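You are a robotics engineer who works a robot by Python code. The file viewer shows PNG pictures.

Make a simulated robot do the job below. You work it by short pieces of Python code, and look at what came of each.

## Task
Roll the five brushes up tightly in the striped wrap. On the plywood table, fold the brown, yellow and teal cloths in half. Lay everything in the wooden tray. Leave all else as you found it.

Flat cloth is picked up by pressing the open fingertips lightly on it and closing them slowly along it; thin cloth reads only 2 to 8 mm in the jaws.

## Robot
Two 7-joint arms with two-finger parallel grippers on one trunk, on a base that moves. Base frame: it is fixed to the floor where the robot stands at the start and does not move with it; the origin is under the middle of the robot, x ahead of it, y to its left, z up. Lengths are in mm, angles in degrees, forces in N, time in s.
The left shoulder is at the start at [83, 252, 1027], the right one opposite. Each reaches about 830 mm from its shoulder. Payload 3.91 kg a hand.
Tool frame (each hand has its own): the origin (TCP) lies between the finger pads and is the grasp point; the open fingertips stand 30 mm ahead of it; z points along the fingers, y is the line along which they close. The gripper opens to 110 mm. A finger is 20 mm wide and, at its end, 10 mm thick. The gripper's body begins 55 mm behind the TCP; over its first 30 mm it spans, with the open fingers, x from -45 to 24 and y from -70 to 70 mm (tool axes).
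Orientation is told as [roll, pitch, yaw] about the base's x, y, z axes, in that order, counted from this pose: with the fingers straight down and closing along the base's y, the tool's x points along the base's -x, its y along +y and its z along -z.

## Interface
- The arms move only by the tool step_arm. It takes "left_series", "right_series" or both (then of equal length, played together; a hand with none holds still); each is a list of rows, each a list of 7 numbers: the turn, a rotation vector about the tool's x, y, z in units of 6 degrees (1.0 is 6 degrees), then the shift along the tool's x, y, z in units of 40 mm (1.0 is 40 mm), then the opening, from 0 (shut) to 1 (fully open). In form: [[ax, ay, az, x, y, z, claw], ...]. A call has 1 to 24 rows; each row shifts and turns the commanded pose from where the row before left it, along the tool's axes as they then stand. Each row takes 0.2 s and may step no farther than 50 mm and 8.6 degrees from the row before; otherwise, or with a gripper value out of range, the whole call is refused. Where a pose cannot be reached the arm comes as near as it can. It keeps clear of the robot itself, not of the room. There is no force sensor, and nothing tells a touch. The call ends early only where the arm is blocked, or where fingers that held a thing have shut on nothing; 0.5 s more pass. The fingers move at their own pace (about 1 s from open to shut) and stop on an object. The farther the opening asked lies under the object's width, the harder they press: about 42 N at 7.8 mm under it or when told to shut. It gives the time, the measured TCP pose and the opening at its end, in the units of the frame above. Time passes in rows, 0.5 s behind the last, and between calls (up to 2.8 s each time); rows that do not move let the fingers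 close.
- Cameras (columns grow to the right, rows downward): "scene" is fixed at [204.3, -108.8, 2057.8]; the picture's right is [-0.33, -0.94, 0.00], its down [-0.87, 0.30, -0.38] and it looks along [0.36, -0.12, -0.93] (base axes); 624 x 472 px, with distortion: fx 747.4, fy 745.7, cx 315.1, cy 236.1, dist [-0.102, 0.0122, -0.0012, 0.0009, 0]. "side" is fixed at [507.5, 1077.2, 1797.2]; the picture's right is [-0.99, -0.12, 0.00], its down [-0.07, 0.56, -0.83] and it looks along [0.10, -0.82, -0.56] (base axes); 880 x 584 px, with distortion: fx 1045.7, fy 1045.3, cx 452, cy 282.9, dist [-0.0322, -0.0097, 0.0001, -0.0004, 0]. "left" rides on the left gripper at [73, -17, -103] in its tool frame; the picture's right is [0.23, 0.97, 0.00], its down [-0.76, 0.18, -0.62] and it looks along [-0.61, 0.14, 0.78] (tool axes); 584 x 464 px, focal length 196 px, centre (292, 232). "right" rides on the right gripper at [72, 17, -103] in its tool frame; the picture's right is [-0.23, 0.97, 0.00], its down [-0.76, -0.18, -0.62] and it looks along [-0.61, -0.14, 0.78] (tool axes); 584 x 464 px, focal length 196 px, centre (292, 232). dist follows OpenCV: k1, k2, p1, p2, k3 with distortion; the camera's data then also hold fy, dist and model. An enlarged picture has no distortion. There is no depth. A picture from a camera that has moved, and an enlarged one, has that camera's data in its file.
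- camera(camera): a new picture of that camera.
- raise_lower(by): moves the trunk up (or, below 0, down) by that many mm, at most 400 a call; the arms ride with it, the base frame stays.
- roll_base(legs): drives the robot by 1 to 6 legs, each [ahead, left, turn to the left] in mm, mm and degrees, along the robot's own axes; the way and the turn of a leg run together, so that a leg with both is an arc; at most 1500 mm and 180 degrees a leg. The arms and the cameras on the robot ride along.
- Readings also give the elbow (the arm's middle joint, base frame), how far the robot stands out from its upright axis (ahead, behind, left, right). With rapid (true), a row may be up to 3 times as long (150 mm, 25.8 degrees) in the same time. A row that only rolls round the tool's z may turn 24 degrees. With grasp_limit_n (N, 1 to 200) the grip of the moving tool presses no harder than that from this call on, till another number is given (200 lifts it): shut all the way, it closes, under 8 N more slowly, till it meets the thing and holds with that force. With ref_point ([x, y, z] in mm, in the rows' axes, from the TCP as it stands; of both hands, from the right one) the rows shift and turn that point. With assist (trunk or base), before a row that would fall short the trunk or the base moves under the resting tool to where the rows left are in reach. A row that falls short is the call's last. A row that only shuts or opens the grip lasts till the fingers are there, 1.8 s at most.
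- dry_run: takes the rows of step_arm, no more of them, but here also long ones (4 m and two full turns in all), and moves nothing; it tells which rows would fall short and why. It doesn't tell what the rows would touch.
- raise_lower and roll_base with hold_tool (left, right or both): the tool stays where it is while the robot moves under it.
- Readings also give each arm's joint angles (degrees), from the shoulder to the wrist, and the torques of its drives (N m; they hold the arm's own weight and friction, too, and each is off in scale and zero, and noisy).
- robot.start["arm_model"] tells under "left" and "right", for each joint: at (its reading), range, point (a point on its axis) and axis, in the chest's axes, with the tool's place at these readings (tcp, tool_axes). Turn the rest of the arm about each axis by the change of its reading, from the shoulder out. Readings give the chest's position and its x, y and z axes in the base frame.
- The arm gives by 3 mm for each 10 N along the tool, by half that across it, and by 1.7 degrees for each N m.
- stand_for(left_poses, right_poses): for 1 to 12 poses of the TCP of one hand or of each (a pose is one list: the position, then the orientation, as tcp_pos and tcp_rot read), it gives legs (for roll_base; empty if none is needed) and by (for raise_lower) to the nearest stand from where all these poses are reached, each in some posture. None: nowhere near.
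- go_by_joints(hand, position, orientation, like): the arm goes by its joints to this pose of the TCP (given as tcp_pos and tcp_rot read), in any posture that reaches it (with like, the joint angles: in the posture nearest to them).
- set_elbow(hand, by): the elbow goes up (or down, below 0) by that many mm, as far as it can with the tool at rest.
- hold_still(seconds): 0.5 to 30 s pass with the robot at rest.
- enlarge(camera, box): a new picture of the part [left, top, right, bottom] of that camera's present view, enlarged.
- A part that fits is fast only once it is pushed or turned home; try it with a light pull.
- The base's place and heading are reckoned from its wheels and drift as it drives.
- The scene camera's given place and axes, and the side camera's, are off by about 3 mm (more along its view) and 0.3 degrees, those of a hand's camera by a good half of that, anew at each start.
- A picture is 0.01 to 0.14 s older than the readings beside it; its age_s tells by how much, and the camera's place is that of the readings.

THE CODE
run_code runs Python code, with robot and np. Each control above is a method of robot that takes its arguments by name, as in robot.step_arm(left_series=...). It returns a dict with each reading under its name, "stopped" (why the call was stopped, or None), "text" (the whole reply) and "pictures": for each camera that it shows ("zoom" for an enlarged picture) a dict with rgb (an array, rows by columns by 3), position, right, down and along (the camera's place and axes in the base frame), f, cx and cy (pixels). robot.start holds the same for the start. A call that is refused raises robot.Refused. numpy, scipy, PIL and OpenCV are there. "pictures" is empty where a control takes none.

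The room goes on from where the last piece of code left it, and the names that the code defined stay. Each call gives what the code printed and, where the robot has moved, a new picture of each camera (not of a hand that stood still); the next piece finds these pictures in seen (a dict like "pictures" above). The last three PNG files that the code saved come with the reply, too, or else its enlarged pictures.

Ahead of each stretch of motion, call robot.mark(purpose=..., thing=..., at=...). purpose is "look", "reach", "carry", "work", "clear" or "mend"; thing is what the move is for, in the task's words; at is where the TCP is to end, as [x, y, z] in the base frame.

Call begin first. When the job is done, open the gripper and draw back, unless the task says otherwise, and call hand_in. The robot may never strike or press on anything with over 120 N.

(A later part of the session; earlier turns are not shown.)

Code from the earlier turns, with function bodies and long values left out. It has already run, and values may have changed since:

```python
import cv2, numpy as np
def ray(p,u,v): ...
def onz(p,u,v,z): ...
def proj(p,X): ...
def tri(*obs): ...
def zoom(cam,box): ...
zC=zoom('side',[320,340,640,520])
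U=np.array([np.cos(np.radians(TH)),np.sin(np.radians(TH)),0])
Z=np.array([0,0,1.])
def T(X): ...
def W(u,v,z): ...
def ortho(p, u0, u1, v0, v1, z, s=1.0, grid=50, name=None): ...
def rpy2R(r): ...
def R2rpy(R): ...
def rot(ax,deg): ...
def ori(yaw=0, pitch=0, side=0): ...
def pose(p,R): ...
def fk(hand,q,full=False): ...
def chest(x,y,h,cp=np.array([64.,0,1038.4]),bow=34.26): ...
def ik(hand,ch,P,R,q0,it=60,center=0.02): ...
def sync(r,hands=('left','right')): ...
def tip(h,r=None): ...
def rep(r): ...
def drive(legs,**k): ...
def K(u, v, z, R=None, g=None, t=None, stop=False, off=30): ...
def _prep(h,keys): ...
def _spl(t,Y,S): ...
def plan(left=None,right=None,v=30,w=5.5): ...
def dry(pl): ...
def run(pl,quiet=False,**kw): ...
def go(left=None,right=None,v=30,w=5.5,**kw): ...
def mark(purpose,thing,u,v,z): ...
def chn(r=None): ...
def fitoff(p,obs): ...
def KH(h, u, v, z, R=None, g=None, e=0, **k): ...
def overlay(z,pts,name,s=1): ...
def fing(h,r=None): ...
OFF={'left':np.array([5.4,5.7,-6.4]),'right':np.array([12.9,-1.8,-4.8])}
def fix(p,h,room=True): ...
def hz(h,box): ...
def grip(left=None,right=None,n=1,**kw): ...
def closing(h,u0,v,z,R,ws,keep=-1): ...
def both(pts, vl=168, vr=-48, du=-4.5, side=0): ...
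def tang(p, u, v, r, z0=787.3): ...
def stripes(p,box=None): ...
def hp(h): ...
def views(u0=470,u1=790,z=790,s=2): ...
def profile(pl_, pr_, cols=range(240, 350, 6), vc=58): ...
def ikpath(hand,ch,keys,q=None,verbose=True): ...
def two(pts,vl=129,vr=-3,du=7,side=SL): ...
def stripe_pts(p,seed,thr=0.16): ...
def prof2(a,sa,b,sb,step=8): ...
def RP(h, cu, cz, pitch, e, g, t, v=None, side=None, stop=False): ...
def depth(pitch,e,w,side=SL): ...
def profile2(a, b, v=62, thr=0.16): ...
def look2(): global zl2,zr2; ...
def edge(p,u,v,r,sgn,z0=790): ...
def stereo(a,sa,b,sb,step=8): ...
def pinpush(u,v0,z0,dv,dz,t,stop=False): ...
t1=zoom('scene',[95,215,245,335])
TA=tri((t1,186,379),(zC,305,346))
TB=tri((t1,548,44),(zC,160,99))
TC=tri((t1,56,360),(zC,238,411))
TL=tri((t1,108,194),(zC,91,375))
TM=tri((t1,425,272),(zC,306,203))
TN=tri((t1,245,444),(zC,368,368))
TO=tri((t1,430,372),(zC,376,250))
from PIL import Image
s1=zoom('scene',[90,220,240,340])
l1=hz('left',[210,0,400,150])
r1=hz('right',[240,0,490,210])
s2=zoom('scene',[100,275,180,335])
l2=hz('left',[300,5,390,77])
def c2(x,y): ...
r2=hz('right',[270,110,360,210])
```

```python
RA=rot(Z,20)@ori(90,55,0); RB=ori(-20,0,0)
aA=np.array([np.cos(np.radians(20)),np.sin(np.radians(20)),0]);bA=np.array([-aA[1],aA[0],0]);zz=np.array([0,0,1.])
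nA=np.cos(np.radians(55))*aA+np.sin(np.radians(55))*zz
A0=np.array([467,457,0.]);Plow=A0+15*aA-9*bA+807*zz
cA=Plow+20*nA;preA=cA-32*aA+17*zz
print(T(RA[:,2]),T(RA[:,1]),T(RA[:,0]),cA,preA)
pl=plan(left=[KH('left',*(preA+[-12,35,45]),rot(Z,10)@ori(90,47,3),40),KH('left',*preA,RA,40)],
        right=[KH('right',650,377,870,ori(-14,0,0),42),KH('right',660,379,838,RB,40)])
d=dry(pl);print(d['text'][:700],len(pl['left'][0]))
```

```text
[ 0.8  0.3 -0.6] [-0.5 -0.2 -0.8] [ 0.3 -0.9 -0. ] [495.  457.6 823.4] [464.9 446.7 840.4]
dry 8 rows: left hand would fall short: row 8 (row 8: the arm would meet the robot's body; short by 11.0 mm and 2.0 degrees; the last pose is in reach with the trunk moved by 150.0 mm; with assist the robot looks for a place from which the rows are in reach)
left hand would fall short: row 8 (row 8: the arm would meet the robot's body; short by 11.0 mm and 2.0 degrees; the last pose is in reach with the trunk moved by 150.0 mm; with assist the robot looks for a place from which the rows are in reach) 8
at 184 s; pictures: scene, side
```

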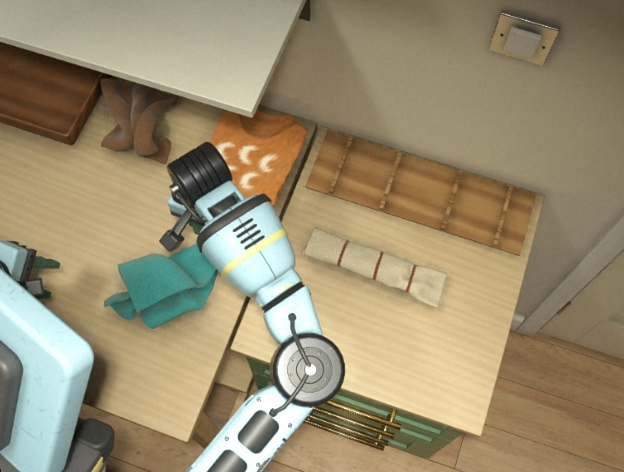

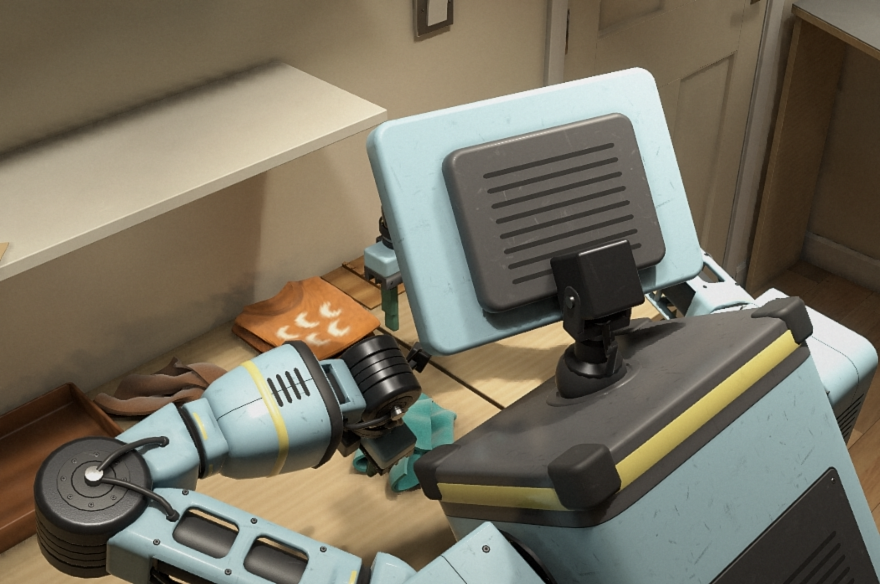

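```python
def scoop(y,p,depth=15,b=-9,z=807,g=40):
    R=rot(Z,y)@ori(90,p,0);a=np.array([np.cos(np.radians(y)),np.sin(np.radians(y)),0]);bb=np.array([-a[1],a[0],0])
    n=np.cos(np.radians(p))*a+np.sin(np.radians(p))*zz;Pl=A0+depth*a+b*bb+z*zz;c=Pl+g/2*n
    return R,a,n,Pl,c,c-28*a+17*zz
for y,p in ((20,48),(15,52),(10,55),(12,50),(20,44)):
    R,a,n,Pl,c,pre=scoop(y,p)
    pl=plan(left=[KH('left',*(pre+[-6,35,45]),rot(Z,y/2)@ori(90,p-8,3),40),KH('left',*pre,R,40),KH('left',*c,R,40)],
        right=[KH('right',650,377,870,ori(-14,0,0),42),KH('right',660,379,838,RB,40),KH('right',660,379,794,RB,40)])
    d=dry(pl);print(y,p,d['text'][:150])
```

```text
dry 8 rows: every row is in reach
20 48 every row is in reach
dry 7 rows: every row is in reach
15 52 every row is in reach
dry 7 rows: every row is in reach
10 55 every row is in reach
dry 7 rows: every row is in reach
12 50 every row is in reach
dry 8 rows: every row is in reach
20 44 every row is in reach
at 184 s; pictures: scene, side
```

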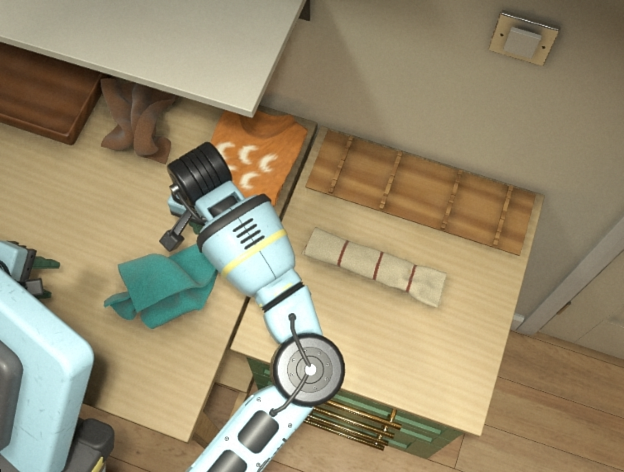

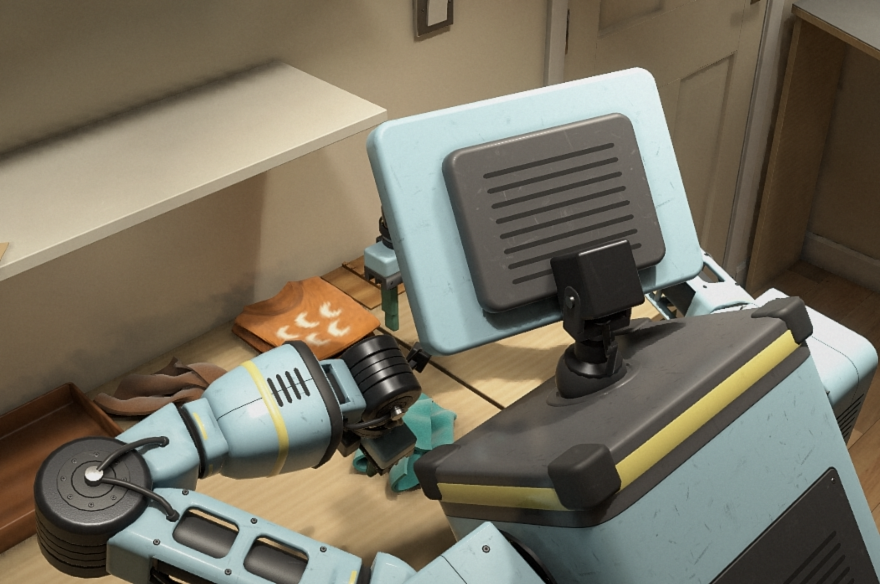

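```python
RA,aA,nA,Plow,cA,preA=scoop(15,52)
mark('reach','teal cloth',*cA)
go(left=[KH('left',*(preA+[-6,35,45]),rot(Z,8)@ori(90,44,3),40),KH('left',*preA,RA,40)],
   right=[KH('right',650,377,870,ori(-14,0,0),42),KH('right',660,379,838,RB,40)])
def dots(p,pts,col=(255,0,0)):
    im=np.ascontiguousarray(p['rgb']).copy()
    for X in pts:
        x,y=np.ravel(proj(p,W(*X)));cv2.circle(im,(int(round(x)),int(round(y))),3,col,-1)
    return im
l3=hz('left',[210,100,380,240]);r3=hz('right',[210,110,380,250]);s3=zoom('scene',[90,220,240,340])
Image.fromarray(np.hstack([dots(l3,[(466.6,456.9,823.8),(475,466.5,820.5),T(TC[0]),(456.6,469.5,796.3)]),dots(r3,[T(TB[0]),(660,379,794)])])).save('a.png')
Image.fromarray(s3['rgb']).save('b.png')
```

```text
left tip [467.  459.1 834. ] w 40.7 err [-0.1 -1.1 -0. ] [ 0.1 -0.1  0.1] elb [ 432.  670. 1079.] q [135, -11, -107, 114, -122, 109, 49]
right tip [667.5 381.2 832.7] w 40.0 err [ 0.  -1.5 -1. ] [-0.1  0.1 -0.1] elb [ 439.  176. 1024.] q [123, 19, -83, 67, -94, 96, -112]
t 185.7 chest [  97.9  508.8 1040.2]
at 186 s; pictures: scene, right, left, side, a.png, b.png
```

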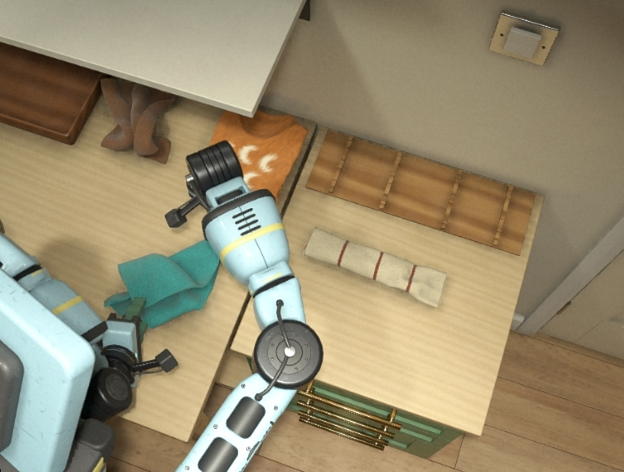

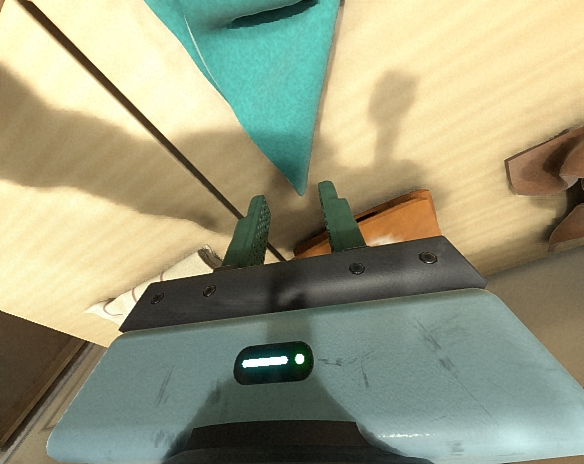

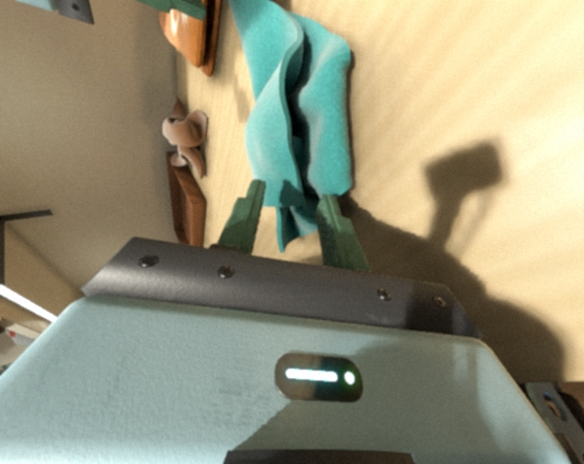

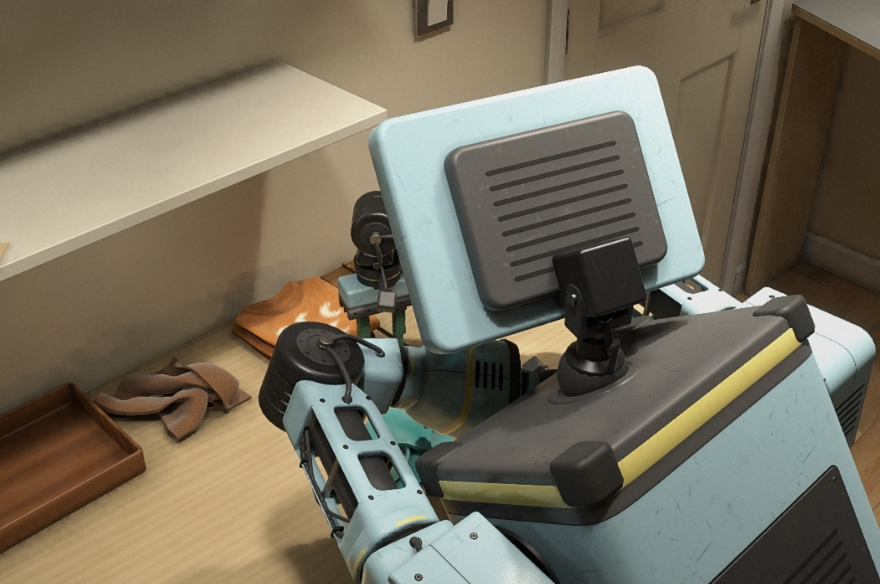

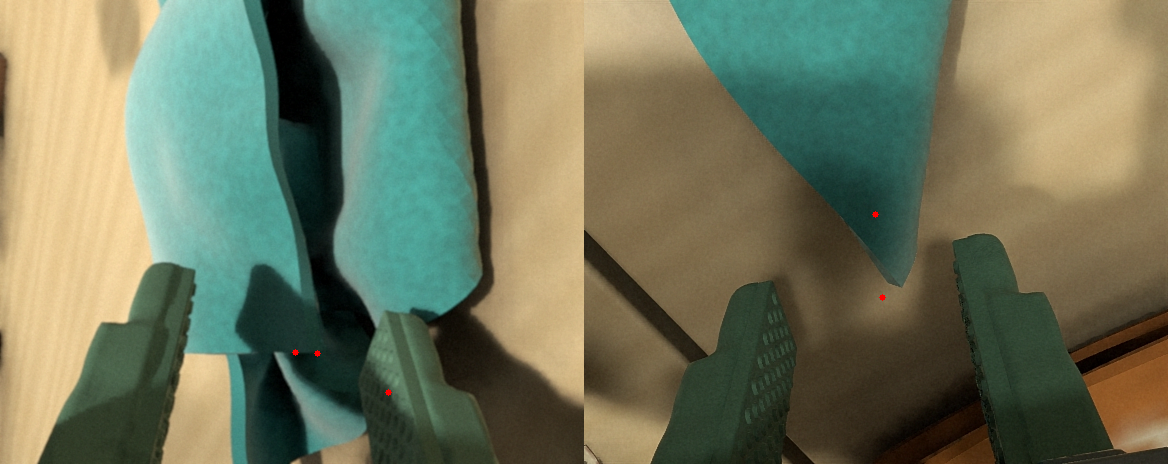

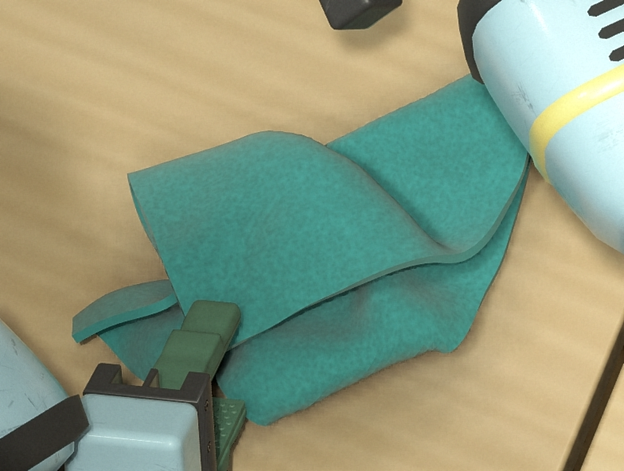

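```python
X,e=tri((r2,263,421),(r3,318,286));print(T(X),e)
X2,e=tri((r2,263,421),(r3,318,286),(t1,549,43));print(T(X2),e)
l4=hz('left',[260,150,350,235])
fl=[Plow+s*np.array([-aA[1],aA[0],0]) for s in (-10,10)]
Image.fromarray(dots(l4,fl+[(466.6,456.9,823.8)])).save('a.png');print(fl)
```

```text
[679.1 375.9 804.3] [0.7, 0.7]
[681.1 374.4 798. ] [2.4, 0.5, 2.8]
[array([486.4, 442.5, 807. ]), array([481.2, 461.8, 807. ])]
at 186 s; pictures: a.png
```

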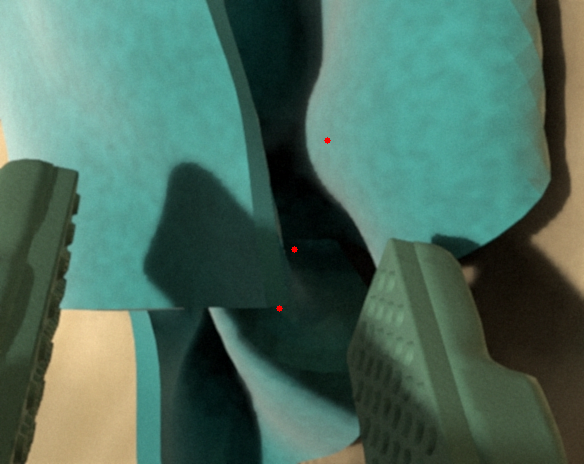

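```python
RA,aA,nA,Plow,cA,preA=scoop(15,52,14.5,-9,808.5)
def cl(dz,g,da=0): return Plow+dz*zz+da*aA+max(g,4)/2*nA
L=[KH('left',*(cA-13*aA+5*zz),RA,40,t=1),KH('left',*cA,RA,40,t=2,stop=True),KH('left',*cl(7,30,1),RA,30,t=1),KH('left',*cl(14,19,2),RA,19,t=1),KH('left',*cl(19,9,2),RA,9,t=1),KH('left',*cl(21,0,2),RA,0,t=1),KH('left',*cl(21,0,2),RA,0,t=2)]
Rr=[KH('right',663,381,815,RB,38,t=1),KH('right',664,382,792.5,RB,36,t=2,stop=True),KH('right',664,382,792.5,RB,27,t=1),KH('right',664,382,792.5,RB,18,t=1),KH('right',664,382,792.5,RB,9,t=1),KH('right',664,382,792.5,RB,0,t=1),KH('right',664,382,792.5,RB,0,t=2)]
go(left=L,right=Rr,grasp_limit_n=25)
l3=hz('left',[210,100,380,240]);r3=hz('right',[210,110,380,250]);s3=zoom('scene',[90,220,240,340])
Image.fromarray(np.hstack([l3['rgb'],r3['rgb']])).save('a.png');Image.fromarray(s3['rgb']).save('b.png')
```

```text
left tip [485.4 464.  825.3] w 2.8 err [ 0.4 -0.9 -0. ] [ 0.1 -0.1  0.1] elb [ 430.  674. 1093.] q [138, -10, -110, 113, -121, 104, 49]
right tip [671.8 384.6 787.6] w 3.0 err [ 0.2 -1.1 -0.6] [-0.  -0.1  0. ] elb [ 440.  181. 1000.] q [119, 18, -84, 66, -96, 92, -113]
t 188.2 chest [  98.5  508.8 1037.2]
at 188 s; pictures: scene, right, left, side, a.png, b.png
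```

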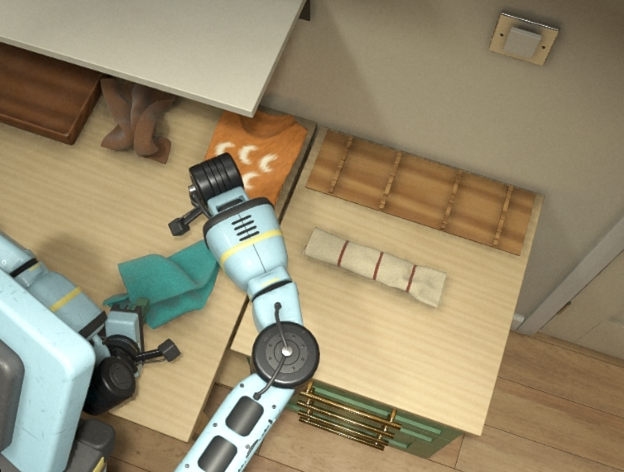

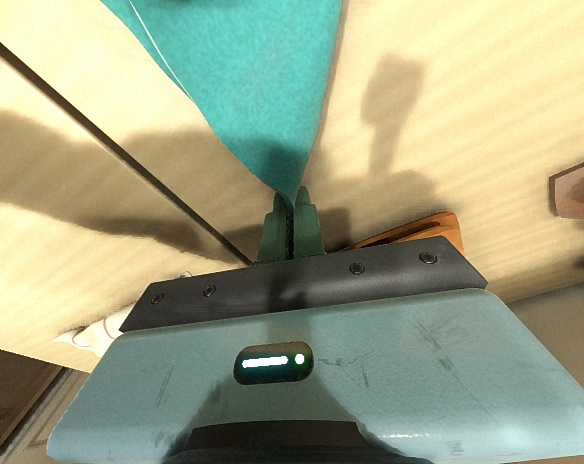

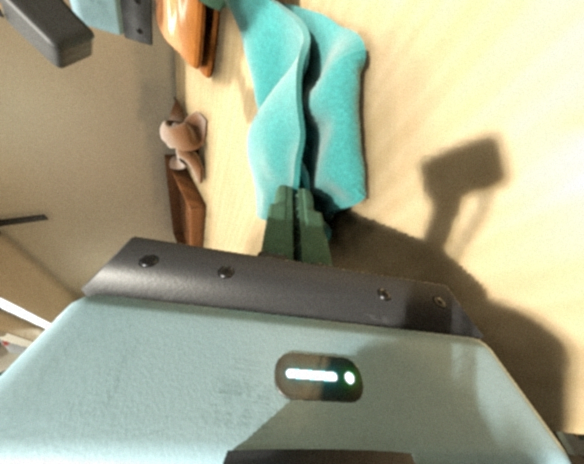

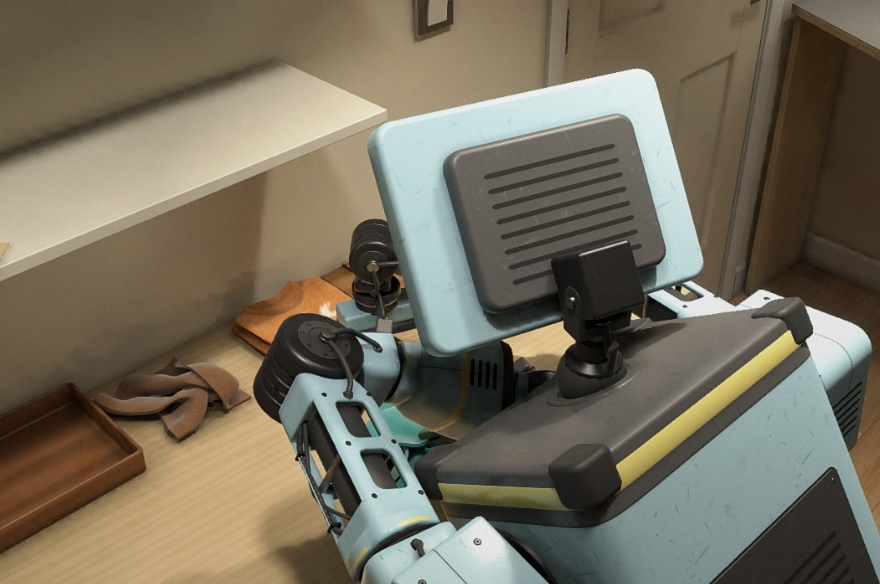

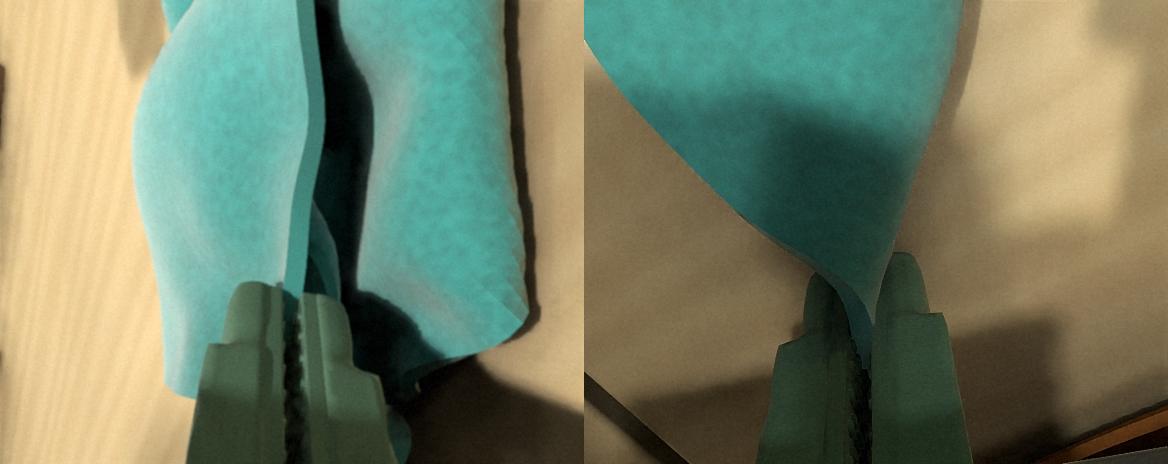

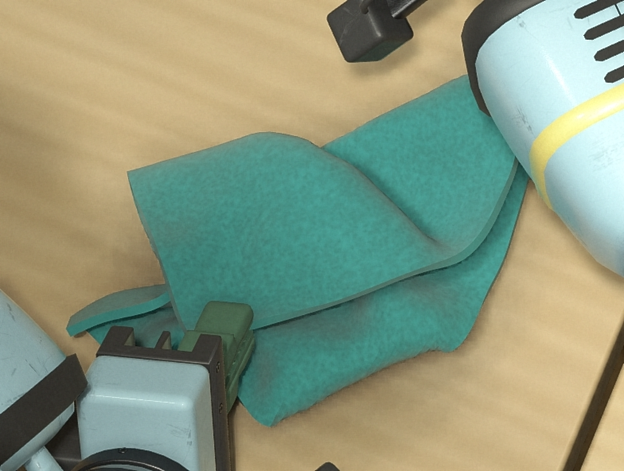

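```python
HL=ori(90,0,25);HR=ori(-90,0,-8)
L=[KH('left',478,475,900,rot(Z,6)@ori(90,42,5),0),KH('left',455,545,1000,ori(90,20,17),0),KH('left',440,592,1075,HL,0)]
Rr=[KH('right',645,378,875,ori(-27,0,0),0),KH('right',560,372,990,ori(-58,0,-4),0),KH('right',440,386,1072,HR,0)]
pl=plan(left=L,right=Rr,v=26);d=dry(pl);print(d['text'][:300])
def sep(pl):
    return [round(np.linalg.norm((a[0]+30*a[1][:,2]-W(*OFF['left']))-(b[0]+30*b[1][:,2]-W(*OFF['right'])))) for a,b in zip(pl['left'][1],pl['right'][1])]
print(sep(pl))
if 'every row' in d['text']:
    mark('work','teal cloth',440,490,1075);run(pl)
```

```text
dry 15 rows: every row is in reach
every row is in reach
[195, 195, 195, 195, 196, 197, 199, 201, 203, 202, 201, 201, 203, 205, 206]
left tip [ 438.4  603.  1069.9] w 2.8 err [-0.  -1.   0.7] [ 0.1  0.1 -0. ] elb [ 362.  960. 1130.] q [145, 41, -69, 112, -56, 90, -10]
right tip [ 447.6  388.1 1068. ] w 2.8 err [ 0.1 -1.7  0.3] [-0.1  0.1 -0.2] elb [ 366.   85. 1166.] q [152, 36, -77, 106, -57, 102, -11]
t 191.8 chest [  98.3  508.8 1037.9]
at 192 s; pictures: scene, right, left, side
```

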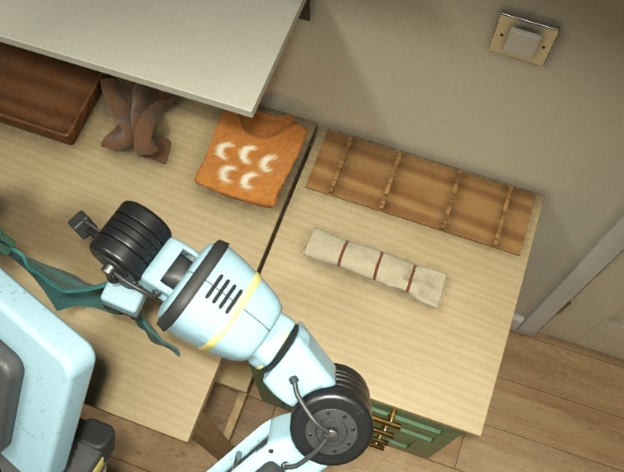

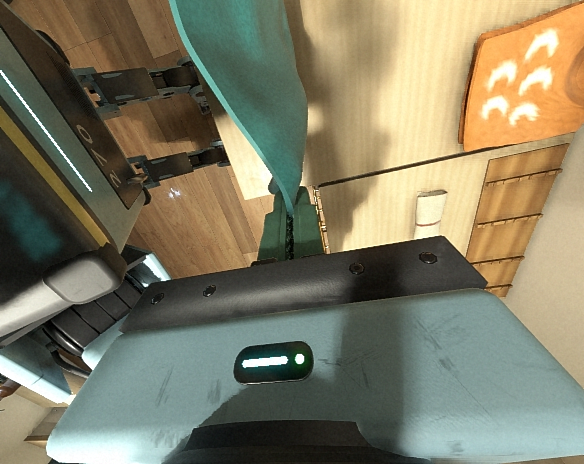

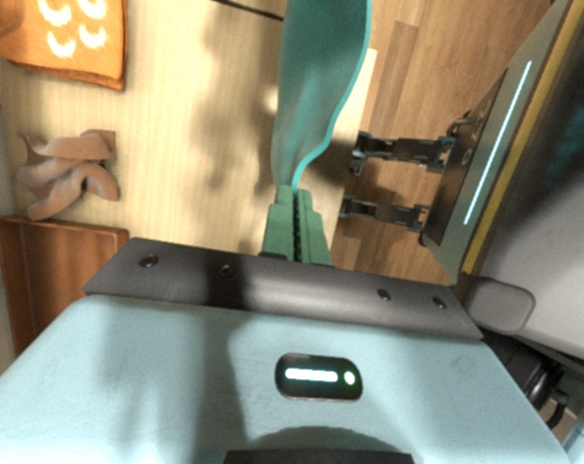

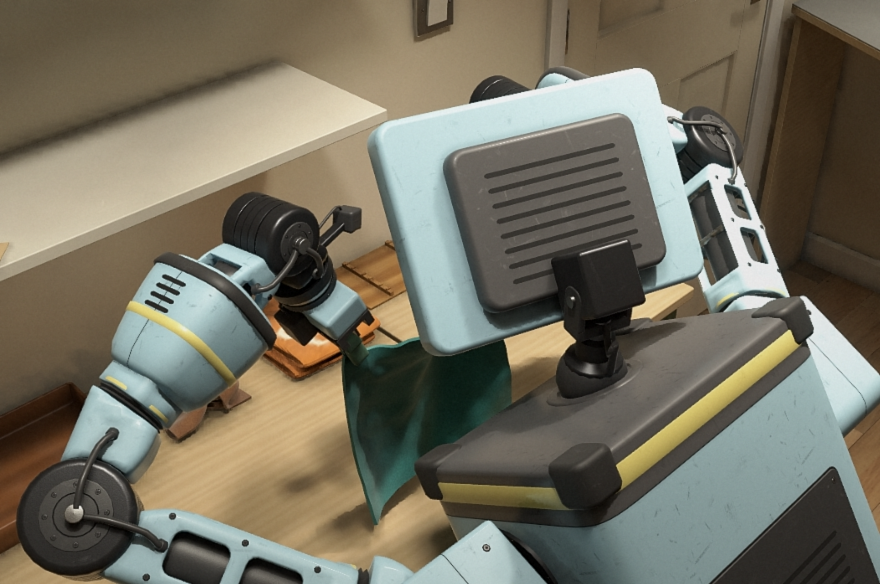

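```python
def onu(p,x,y,u):
    o,d=ray(p,x,y);t=(u-o@U)/(d@U);return T(o+t*d)
sa=zoom('side',[310,310,540,540]);sb=zoom('scene',[0,220,200,370])
Image.fromarray(sa['rgb']).save('a.png');Image.fromarray(sb['rgb']).save('b.png')
for u in (420,440,460): print(u,onu(seen['side'],377,525,u).round(),onu(seen['scene'],179,354,u).round())
```

```text
420 [420. 597. 824.] [420. 355. 837.]
440 [440. 581. 797.] [440. 387. 710.]
460 [460. 565. 769.] [460. 420. 584.]
at 194 s; pictures: a.png, b.png
```

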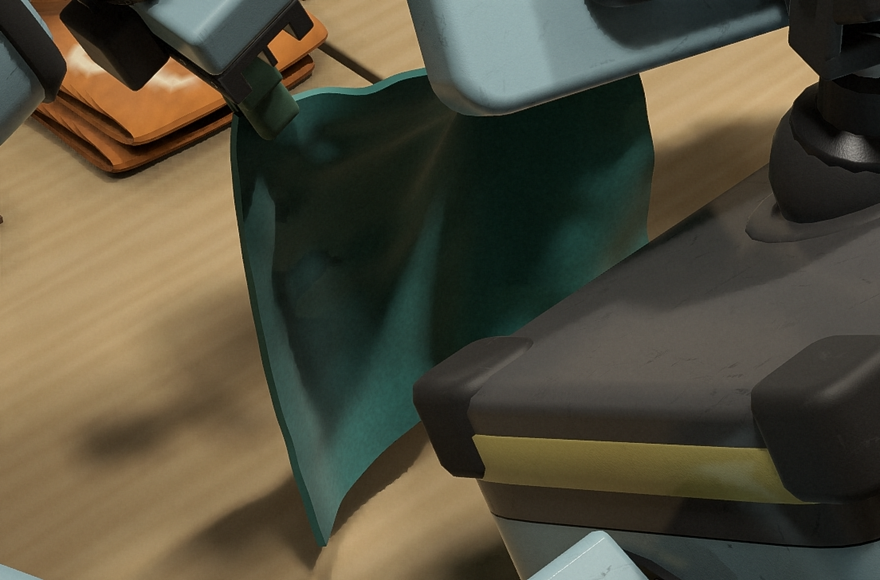

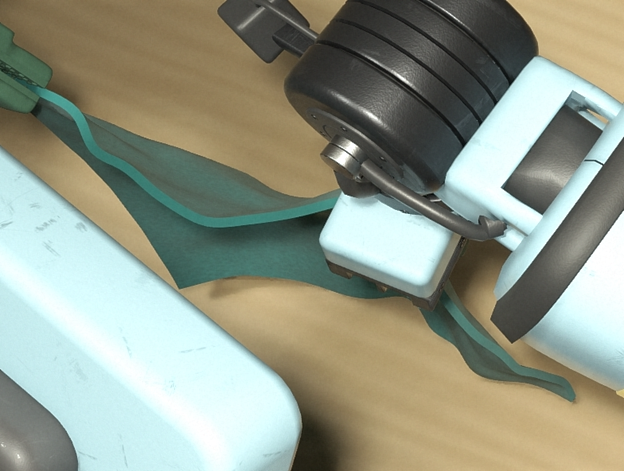

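```python
X,e=tri((sa,324,546),(sb,180,288));print(T(X),e)
for z in (800,810,820): print(T(onz(sb,575,402,z)).round())
pts=[(38,92),(75,113),(95,150),(130,172),(170,202),(205,222),(270,217),(335,202)]
P=np.array([T(onz(sb,x,y,1082)) for x,y in pts]);print(P.round());print(np.linalg.norm(np.diff(P,axis=0),axis=1).sum(),np.linalg.norm(P[-1]-[440,386,1082]))
print(onu(sa,236,118,440).round(), onu(sa,300,98,440).round())
```

```text
[417.3 593.3 819. ] [2.8, 2.8]
[434. 358. 800.]
[432. 355. 810.]
[431. 353. 820.]
[[ 437.  581. 1082.]
 [ 434.  560. 1082.]
 [ 421.  543. 1082.]
 [ 417.  523. 1082.]
 [ 410.  499. 1082.]
 [ 407.  479. 1082.]
 [ 419.  452. 1082.]
 [ 435.  428. 1082.]]
167.61993047536455 41.98199239854331
[ 440.  613. 1086.] [ 440.  577. 1078.]
at 194 s; pictures: none, as the robot has not moved
```

```python
def pair(path,vl,vr,sl,sr,g=0,dz=(0,0),du=(0,0)):
    L=[];Rr=[]
    for p in path:
        u,z,pt=p[:3];k=dict(p[3]) if len(p)>3 else {}
        gg=k.pop('g',g);w=k.pop('w',0);dv=k.pop('dv',0)
        L.append(KH('left',u+du[0],vl+w+dv,z+dz[0],ori(90,pt,sl),gg,**k));Rr.append(KH('right',u+du[1],vr-w+dv,z+dz[1],ori(-90,pt,-sr),gg,**k))
    return dict(left=L,right=Rr)
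pl=plan(**pair([(460,1050,0),(515,992,0),(580,930,-3),(632,875,-5)],598,381,25,8,dz=(2,0)),v=20)
d=dry(pl);print(d['text'][:200])
if 'every row' in d['text']:
    mark('work','teal cloth',632,490,875);run(pl)
    Image.fromarray(ortho(seen['scene'],330,760,280,720,789,1.6)).save('a.png')
```

```text
dry 14 rows: every row is in reach
every row is in reach
left tip [630.8 608.7 871.4] w 2.8 err [ 0.2 -1.3  0.2] [ 0.1 -0.3  0.1] elb [ 417.  902. 1025.] q [123, 30, -80, 77, -73, 83, -42]
right tip [639.3 384.  870.4] w 2.8 err [-0.2 -0.7 -0.3] [-0.2 -0.   0.2] elb [ 430.  149. 1058.] q [130, 24, -89, 71, -77, 93, -42]
t 197.4 chest [  98.2  508.6 1038.1]
at 197 s; pictures: scene, right, left, side, a.png
```

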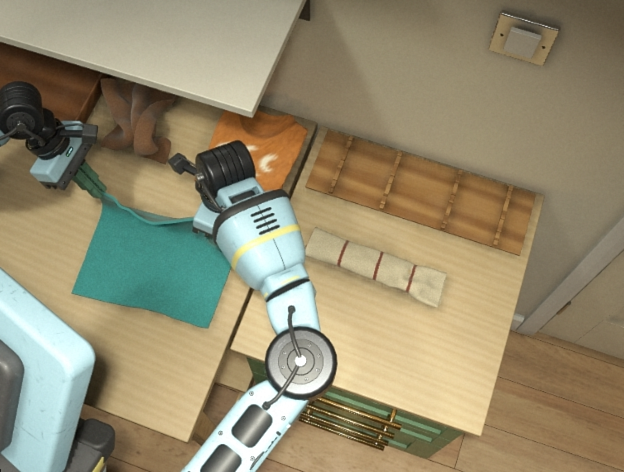

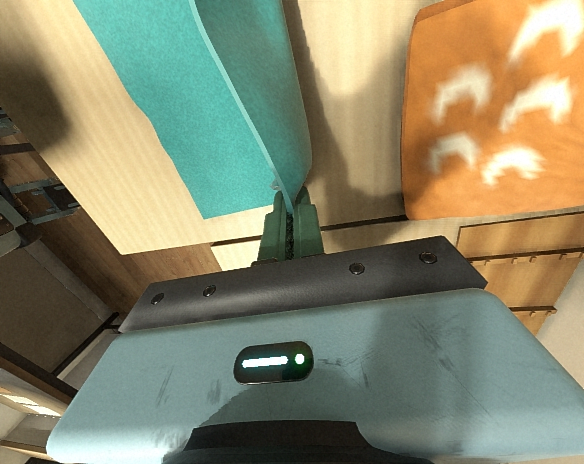

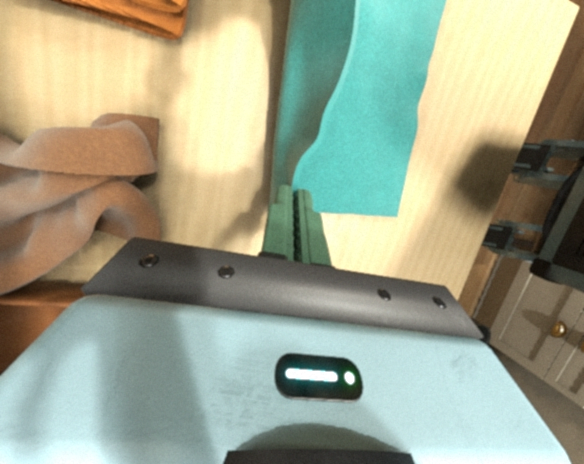

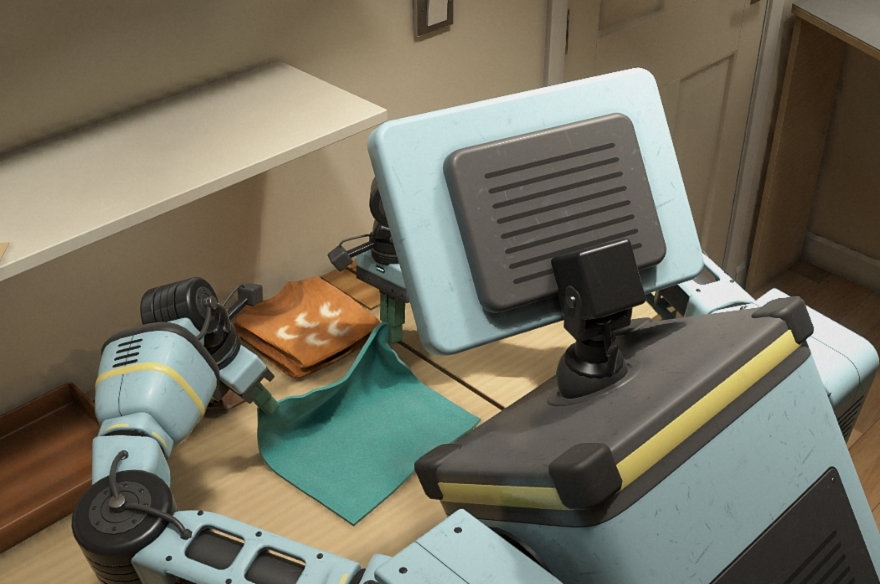

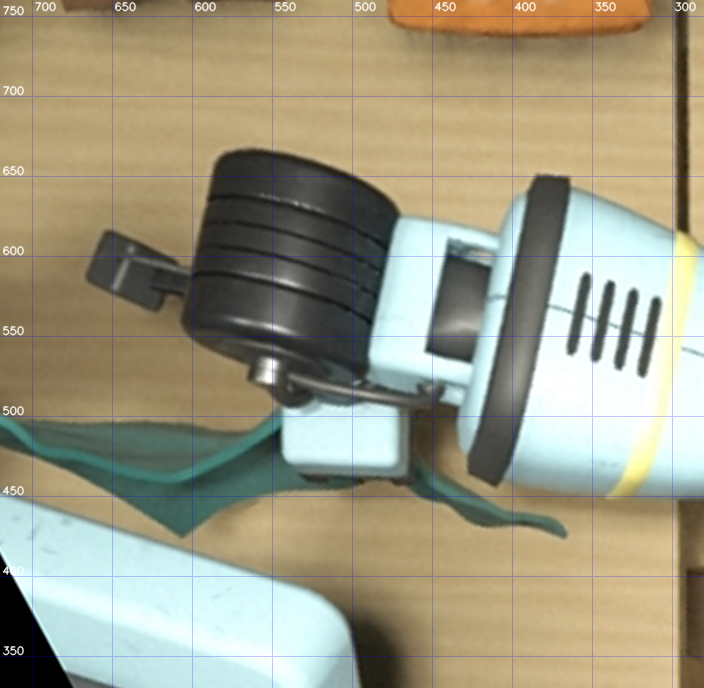

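```python
l=fix(seen['left'],'left');r=fix(seen['right'],'right')
print('L',T(onz(seen['scene'],72,293,790)).round(1),T(onz(seen['side'],353,524,790)).round(1),T(onz(l,398,216,790)).round(1))
print('R',T(onz(seen['scene'],209,327,790)).round(1),T(onz(seen['side'],480,421,790)).round(1),T(onz(r,204,219,790)).round(1))
sa=zoom('side',[230,300,500,540]);sb=zoom('scene',[60,165,260,340])
Image.fromarray(sa['rgb']).save('a.png');Image.fromarray(sb['rgb']).save('b.png')
Image.fromarray(ortho(sb,400,700,320,660,789,2)).save('c.png')
```

```text
L [462.7 594.  790. ] [467.7 598.3 790. ] [465.5 596.3 790. ]
R [490.1 336.6 790. ] [491.2 342.2 790. ] [487.1 342.3 790. ]
at 197 s; pictures: a.png, b.png, c.png
```

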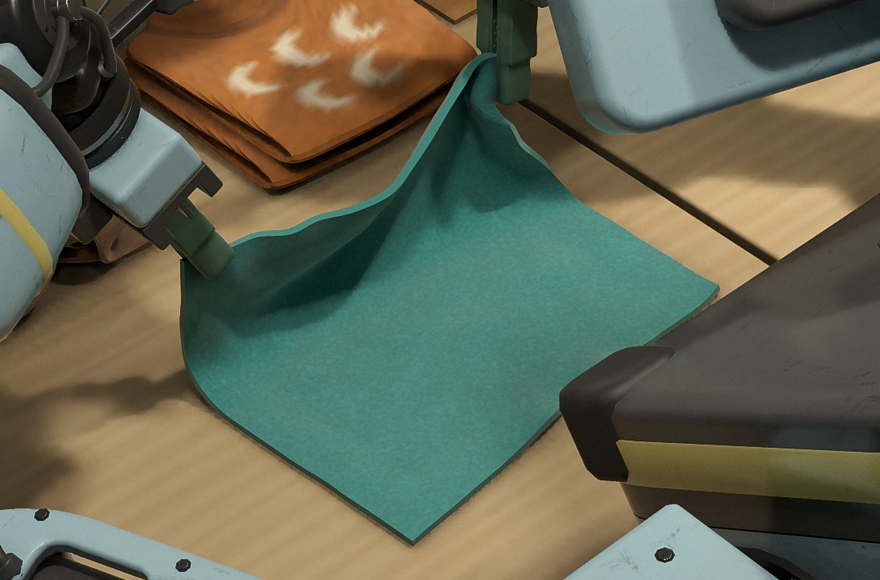

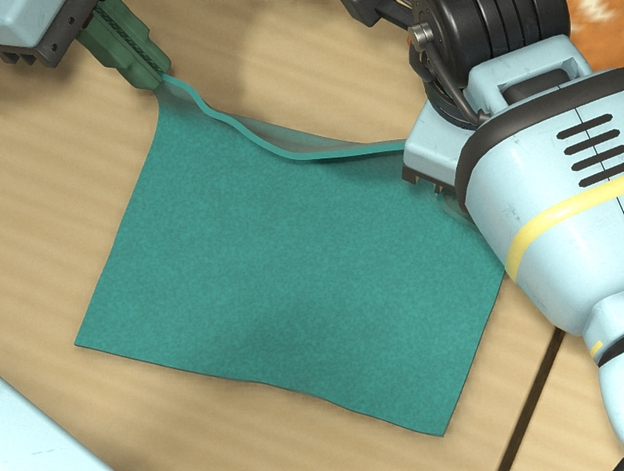

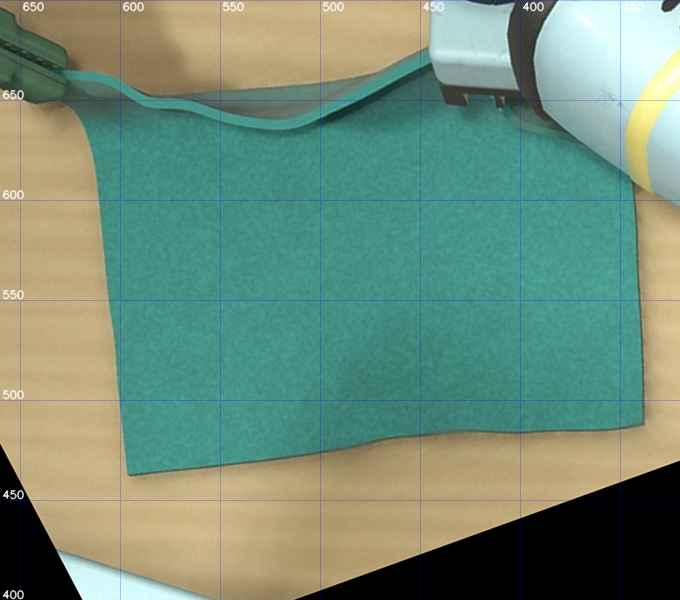

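```python
def kk(h,u,v,z,pt,sd,yaw=0,g=0,**k): return KH(h,u,v,z,rot(Z,yaw)@ori(90 if h=='left' else -90,pt,sd if h=='left' else -sd),g,**k)
L=[kk('left',575,592,890,14,25,3),kk('left',512,583,855,34,23,5),kk('left',479,579.5,808,44,21,5)]
Rr=[kk('right',590,369,888,14,8,3),kk('right',533,360,853,34,8,5),kk('right',502,356.5,806,44,8,5)]
pl=plan(left=L,right=Rr,v=20);d=dry(pl);print(d['text'][:200],sep(pl))
if 'every row' in d['text']:
    mark('work','teal cloth',490,468,807);run(pl)
    sb=zoom('scene',[60,195,250,350]);sa=zoom('side',[250,340,500,540])
    Image.fromarray(sa['rgb']).save('a.png');Image.fromarray(ortho(sb,400,700,300,660,792,2)).save('c.png')
    Image.fromarray(np.hstack([hz('left',[190,80,400,250])['rgb'],hz('right',[190,80,400,250])['rgb']])).save('b.png')
```

```text
dry 10 rows: left hand would fall short: row 10 (row 10: joint 4 at its end (1 is at the shoulder); short by 13.0 mm and 2.0 degrees; the last pose is in reach with the trunk moved by 50.0 mm; with assist the robot looks for a place from which the rows are in reach)
left hand would fall short: row 10 (row 10: joint 4 at its end (1 is at the shoulder); short by 13.0 mm and 2.0 degrees; the last pose is in reach with the trunk moved by 50.0 mm; with assist the robo [218, 221, 224, 224, 224, 224, 224, 224, 224, 224]
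at 197 s; pictures: scene, side
```

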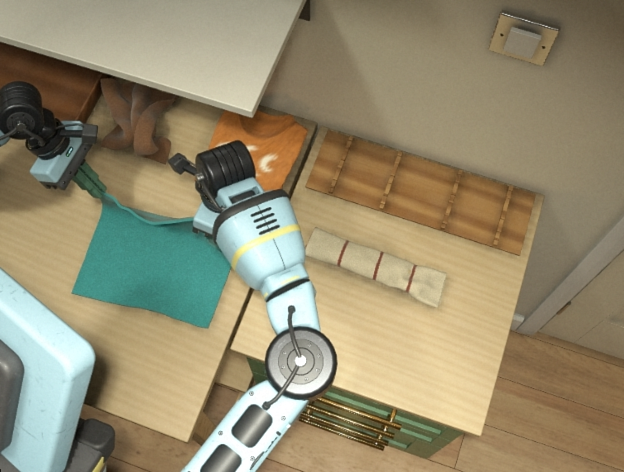

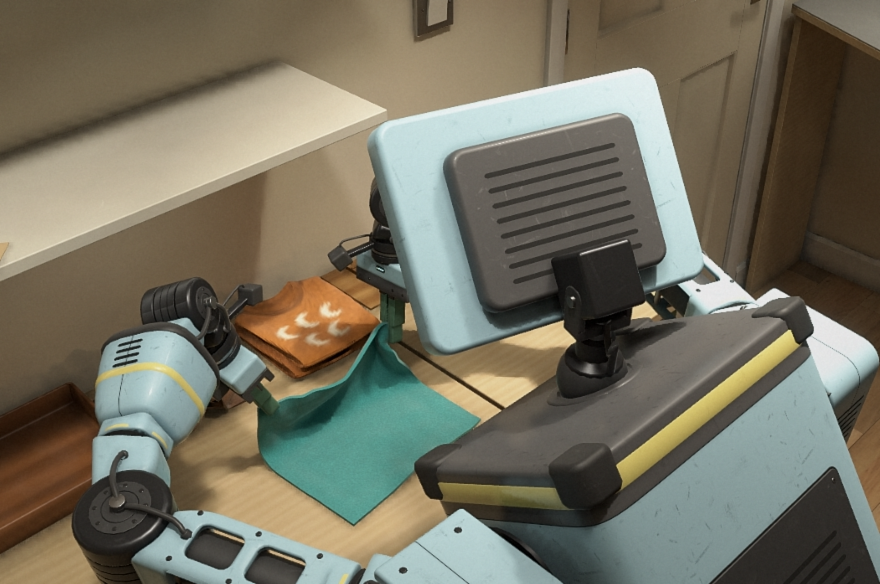

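```python
L=[kk('left',575,592,890,14,22,3),kk('left',512,583,855,32,17,5),kk('left',479,579.5,806,40,14,5)]
Rr=[kk('right',590,369,888,14,8,3),kk('right',533,360,853,32,8,5),kk('right',502,356.5,805,42,8,5)]
pl=plan(left=L,right=Rr,v=20);d=dry(pl);print(d['text'][:200],sep(pl))
if 'every row' in d['text']:
    mark('work','teal cloth',490,468,807);run(pl)
    sb=zoom('scene',[60,195,250,350]);sa=zoom('side',[250,340,500,540])
    Image.fromarray(sa['rgb']).save('a.png');Image.fromarray(ortho(sb,400,700,300,660,792,2)).save('c.png')
    Image.fromarray(np.hstack([hz('left',[190,80,400,250])['rgb'],hz('right',[190,80,400,250])['rgb']])).save('b.png')
```

```text
dry 11 rows: every row is in reach
every row is in reach [218, 220, 222, 224, 224, 224, 224, 224, 224, 224, 224]
left tip [477.3 589.6 800.6] w 2.8 err [-0.2 -1.9  0.4] [-0.  -0.   0.2] elb [401. 930. 998.] q [120, 35, -101, 142, -145, 87, 21]
right tip [509.9 359.7 800.7] w 2.8 err [ 0.5 -0.7  0. ] [ 0.1 -0.   0.2] elb [ 341.   11. 1005.] q [120, 52, -101, 142, -145, 74, 1]
t 200.1 chest [  98.3  508.8 1037.7]
at 200 s; pictures: scene, right, left, side, a.png, c.png, b.png
```

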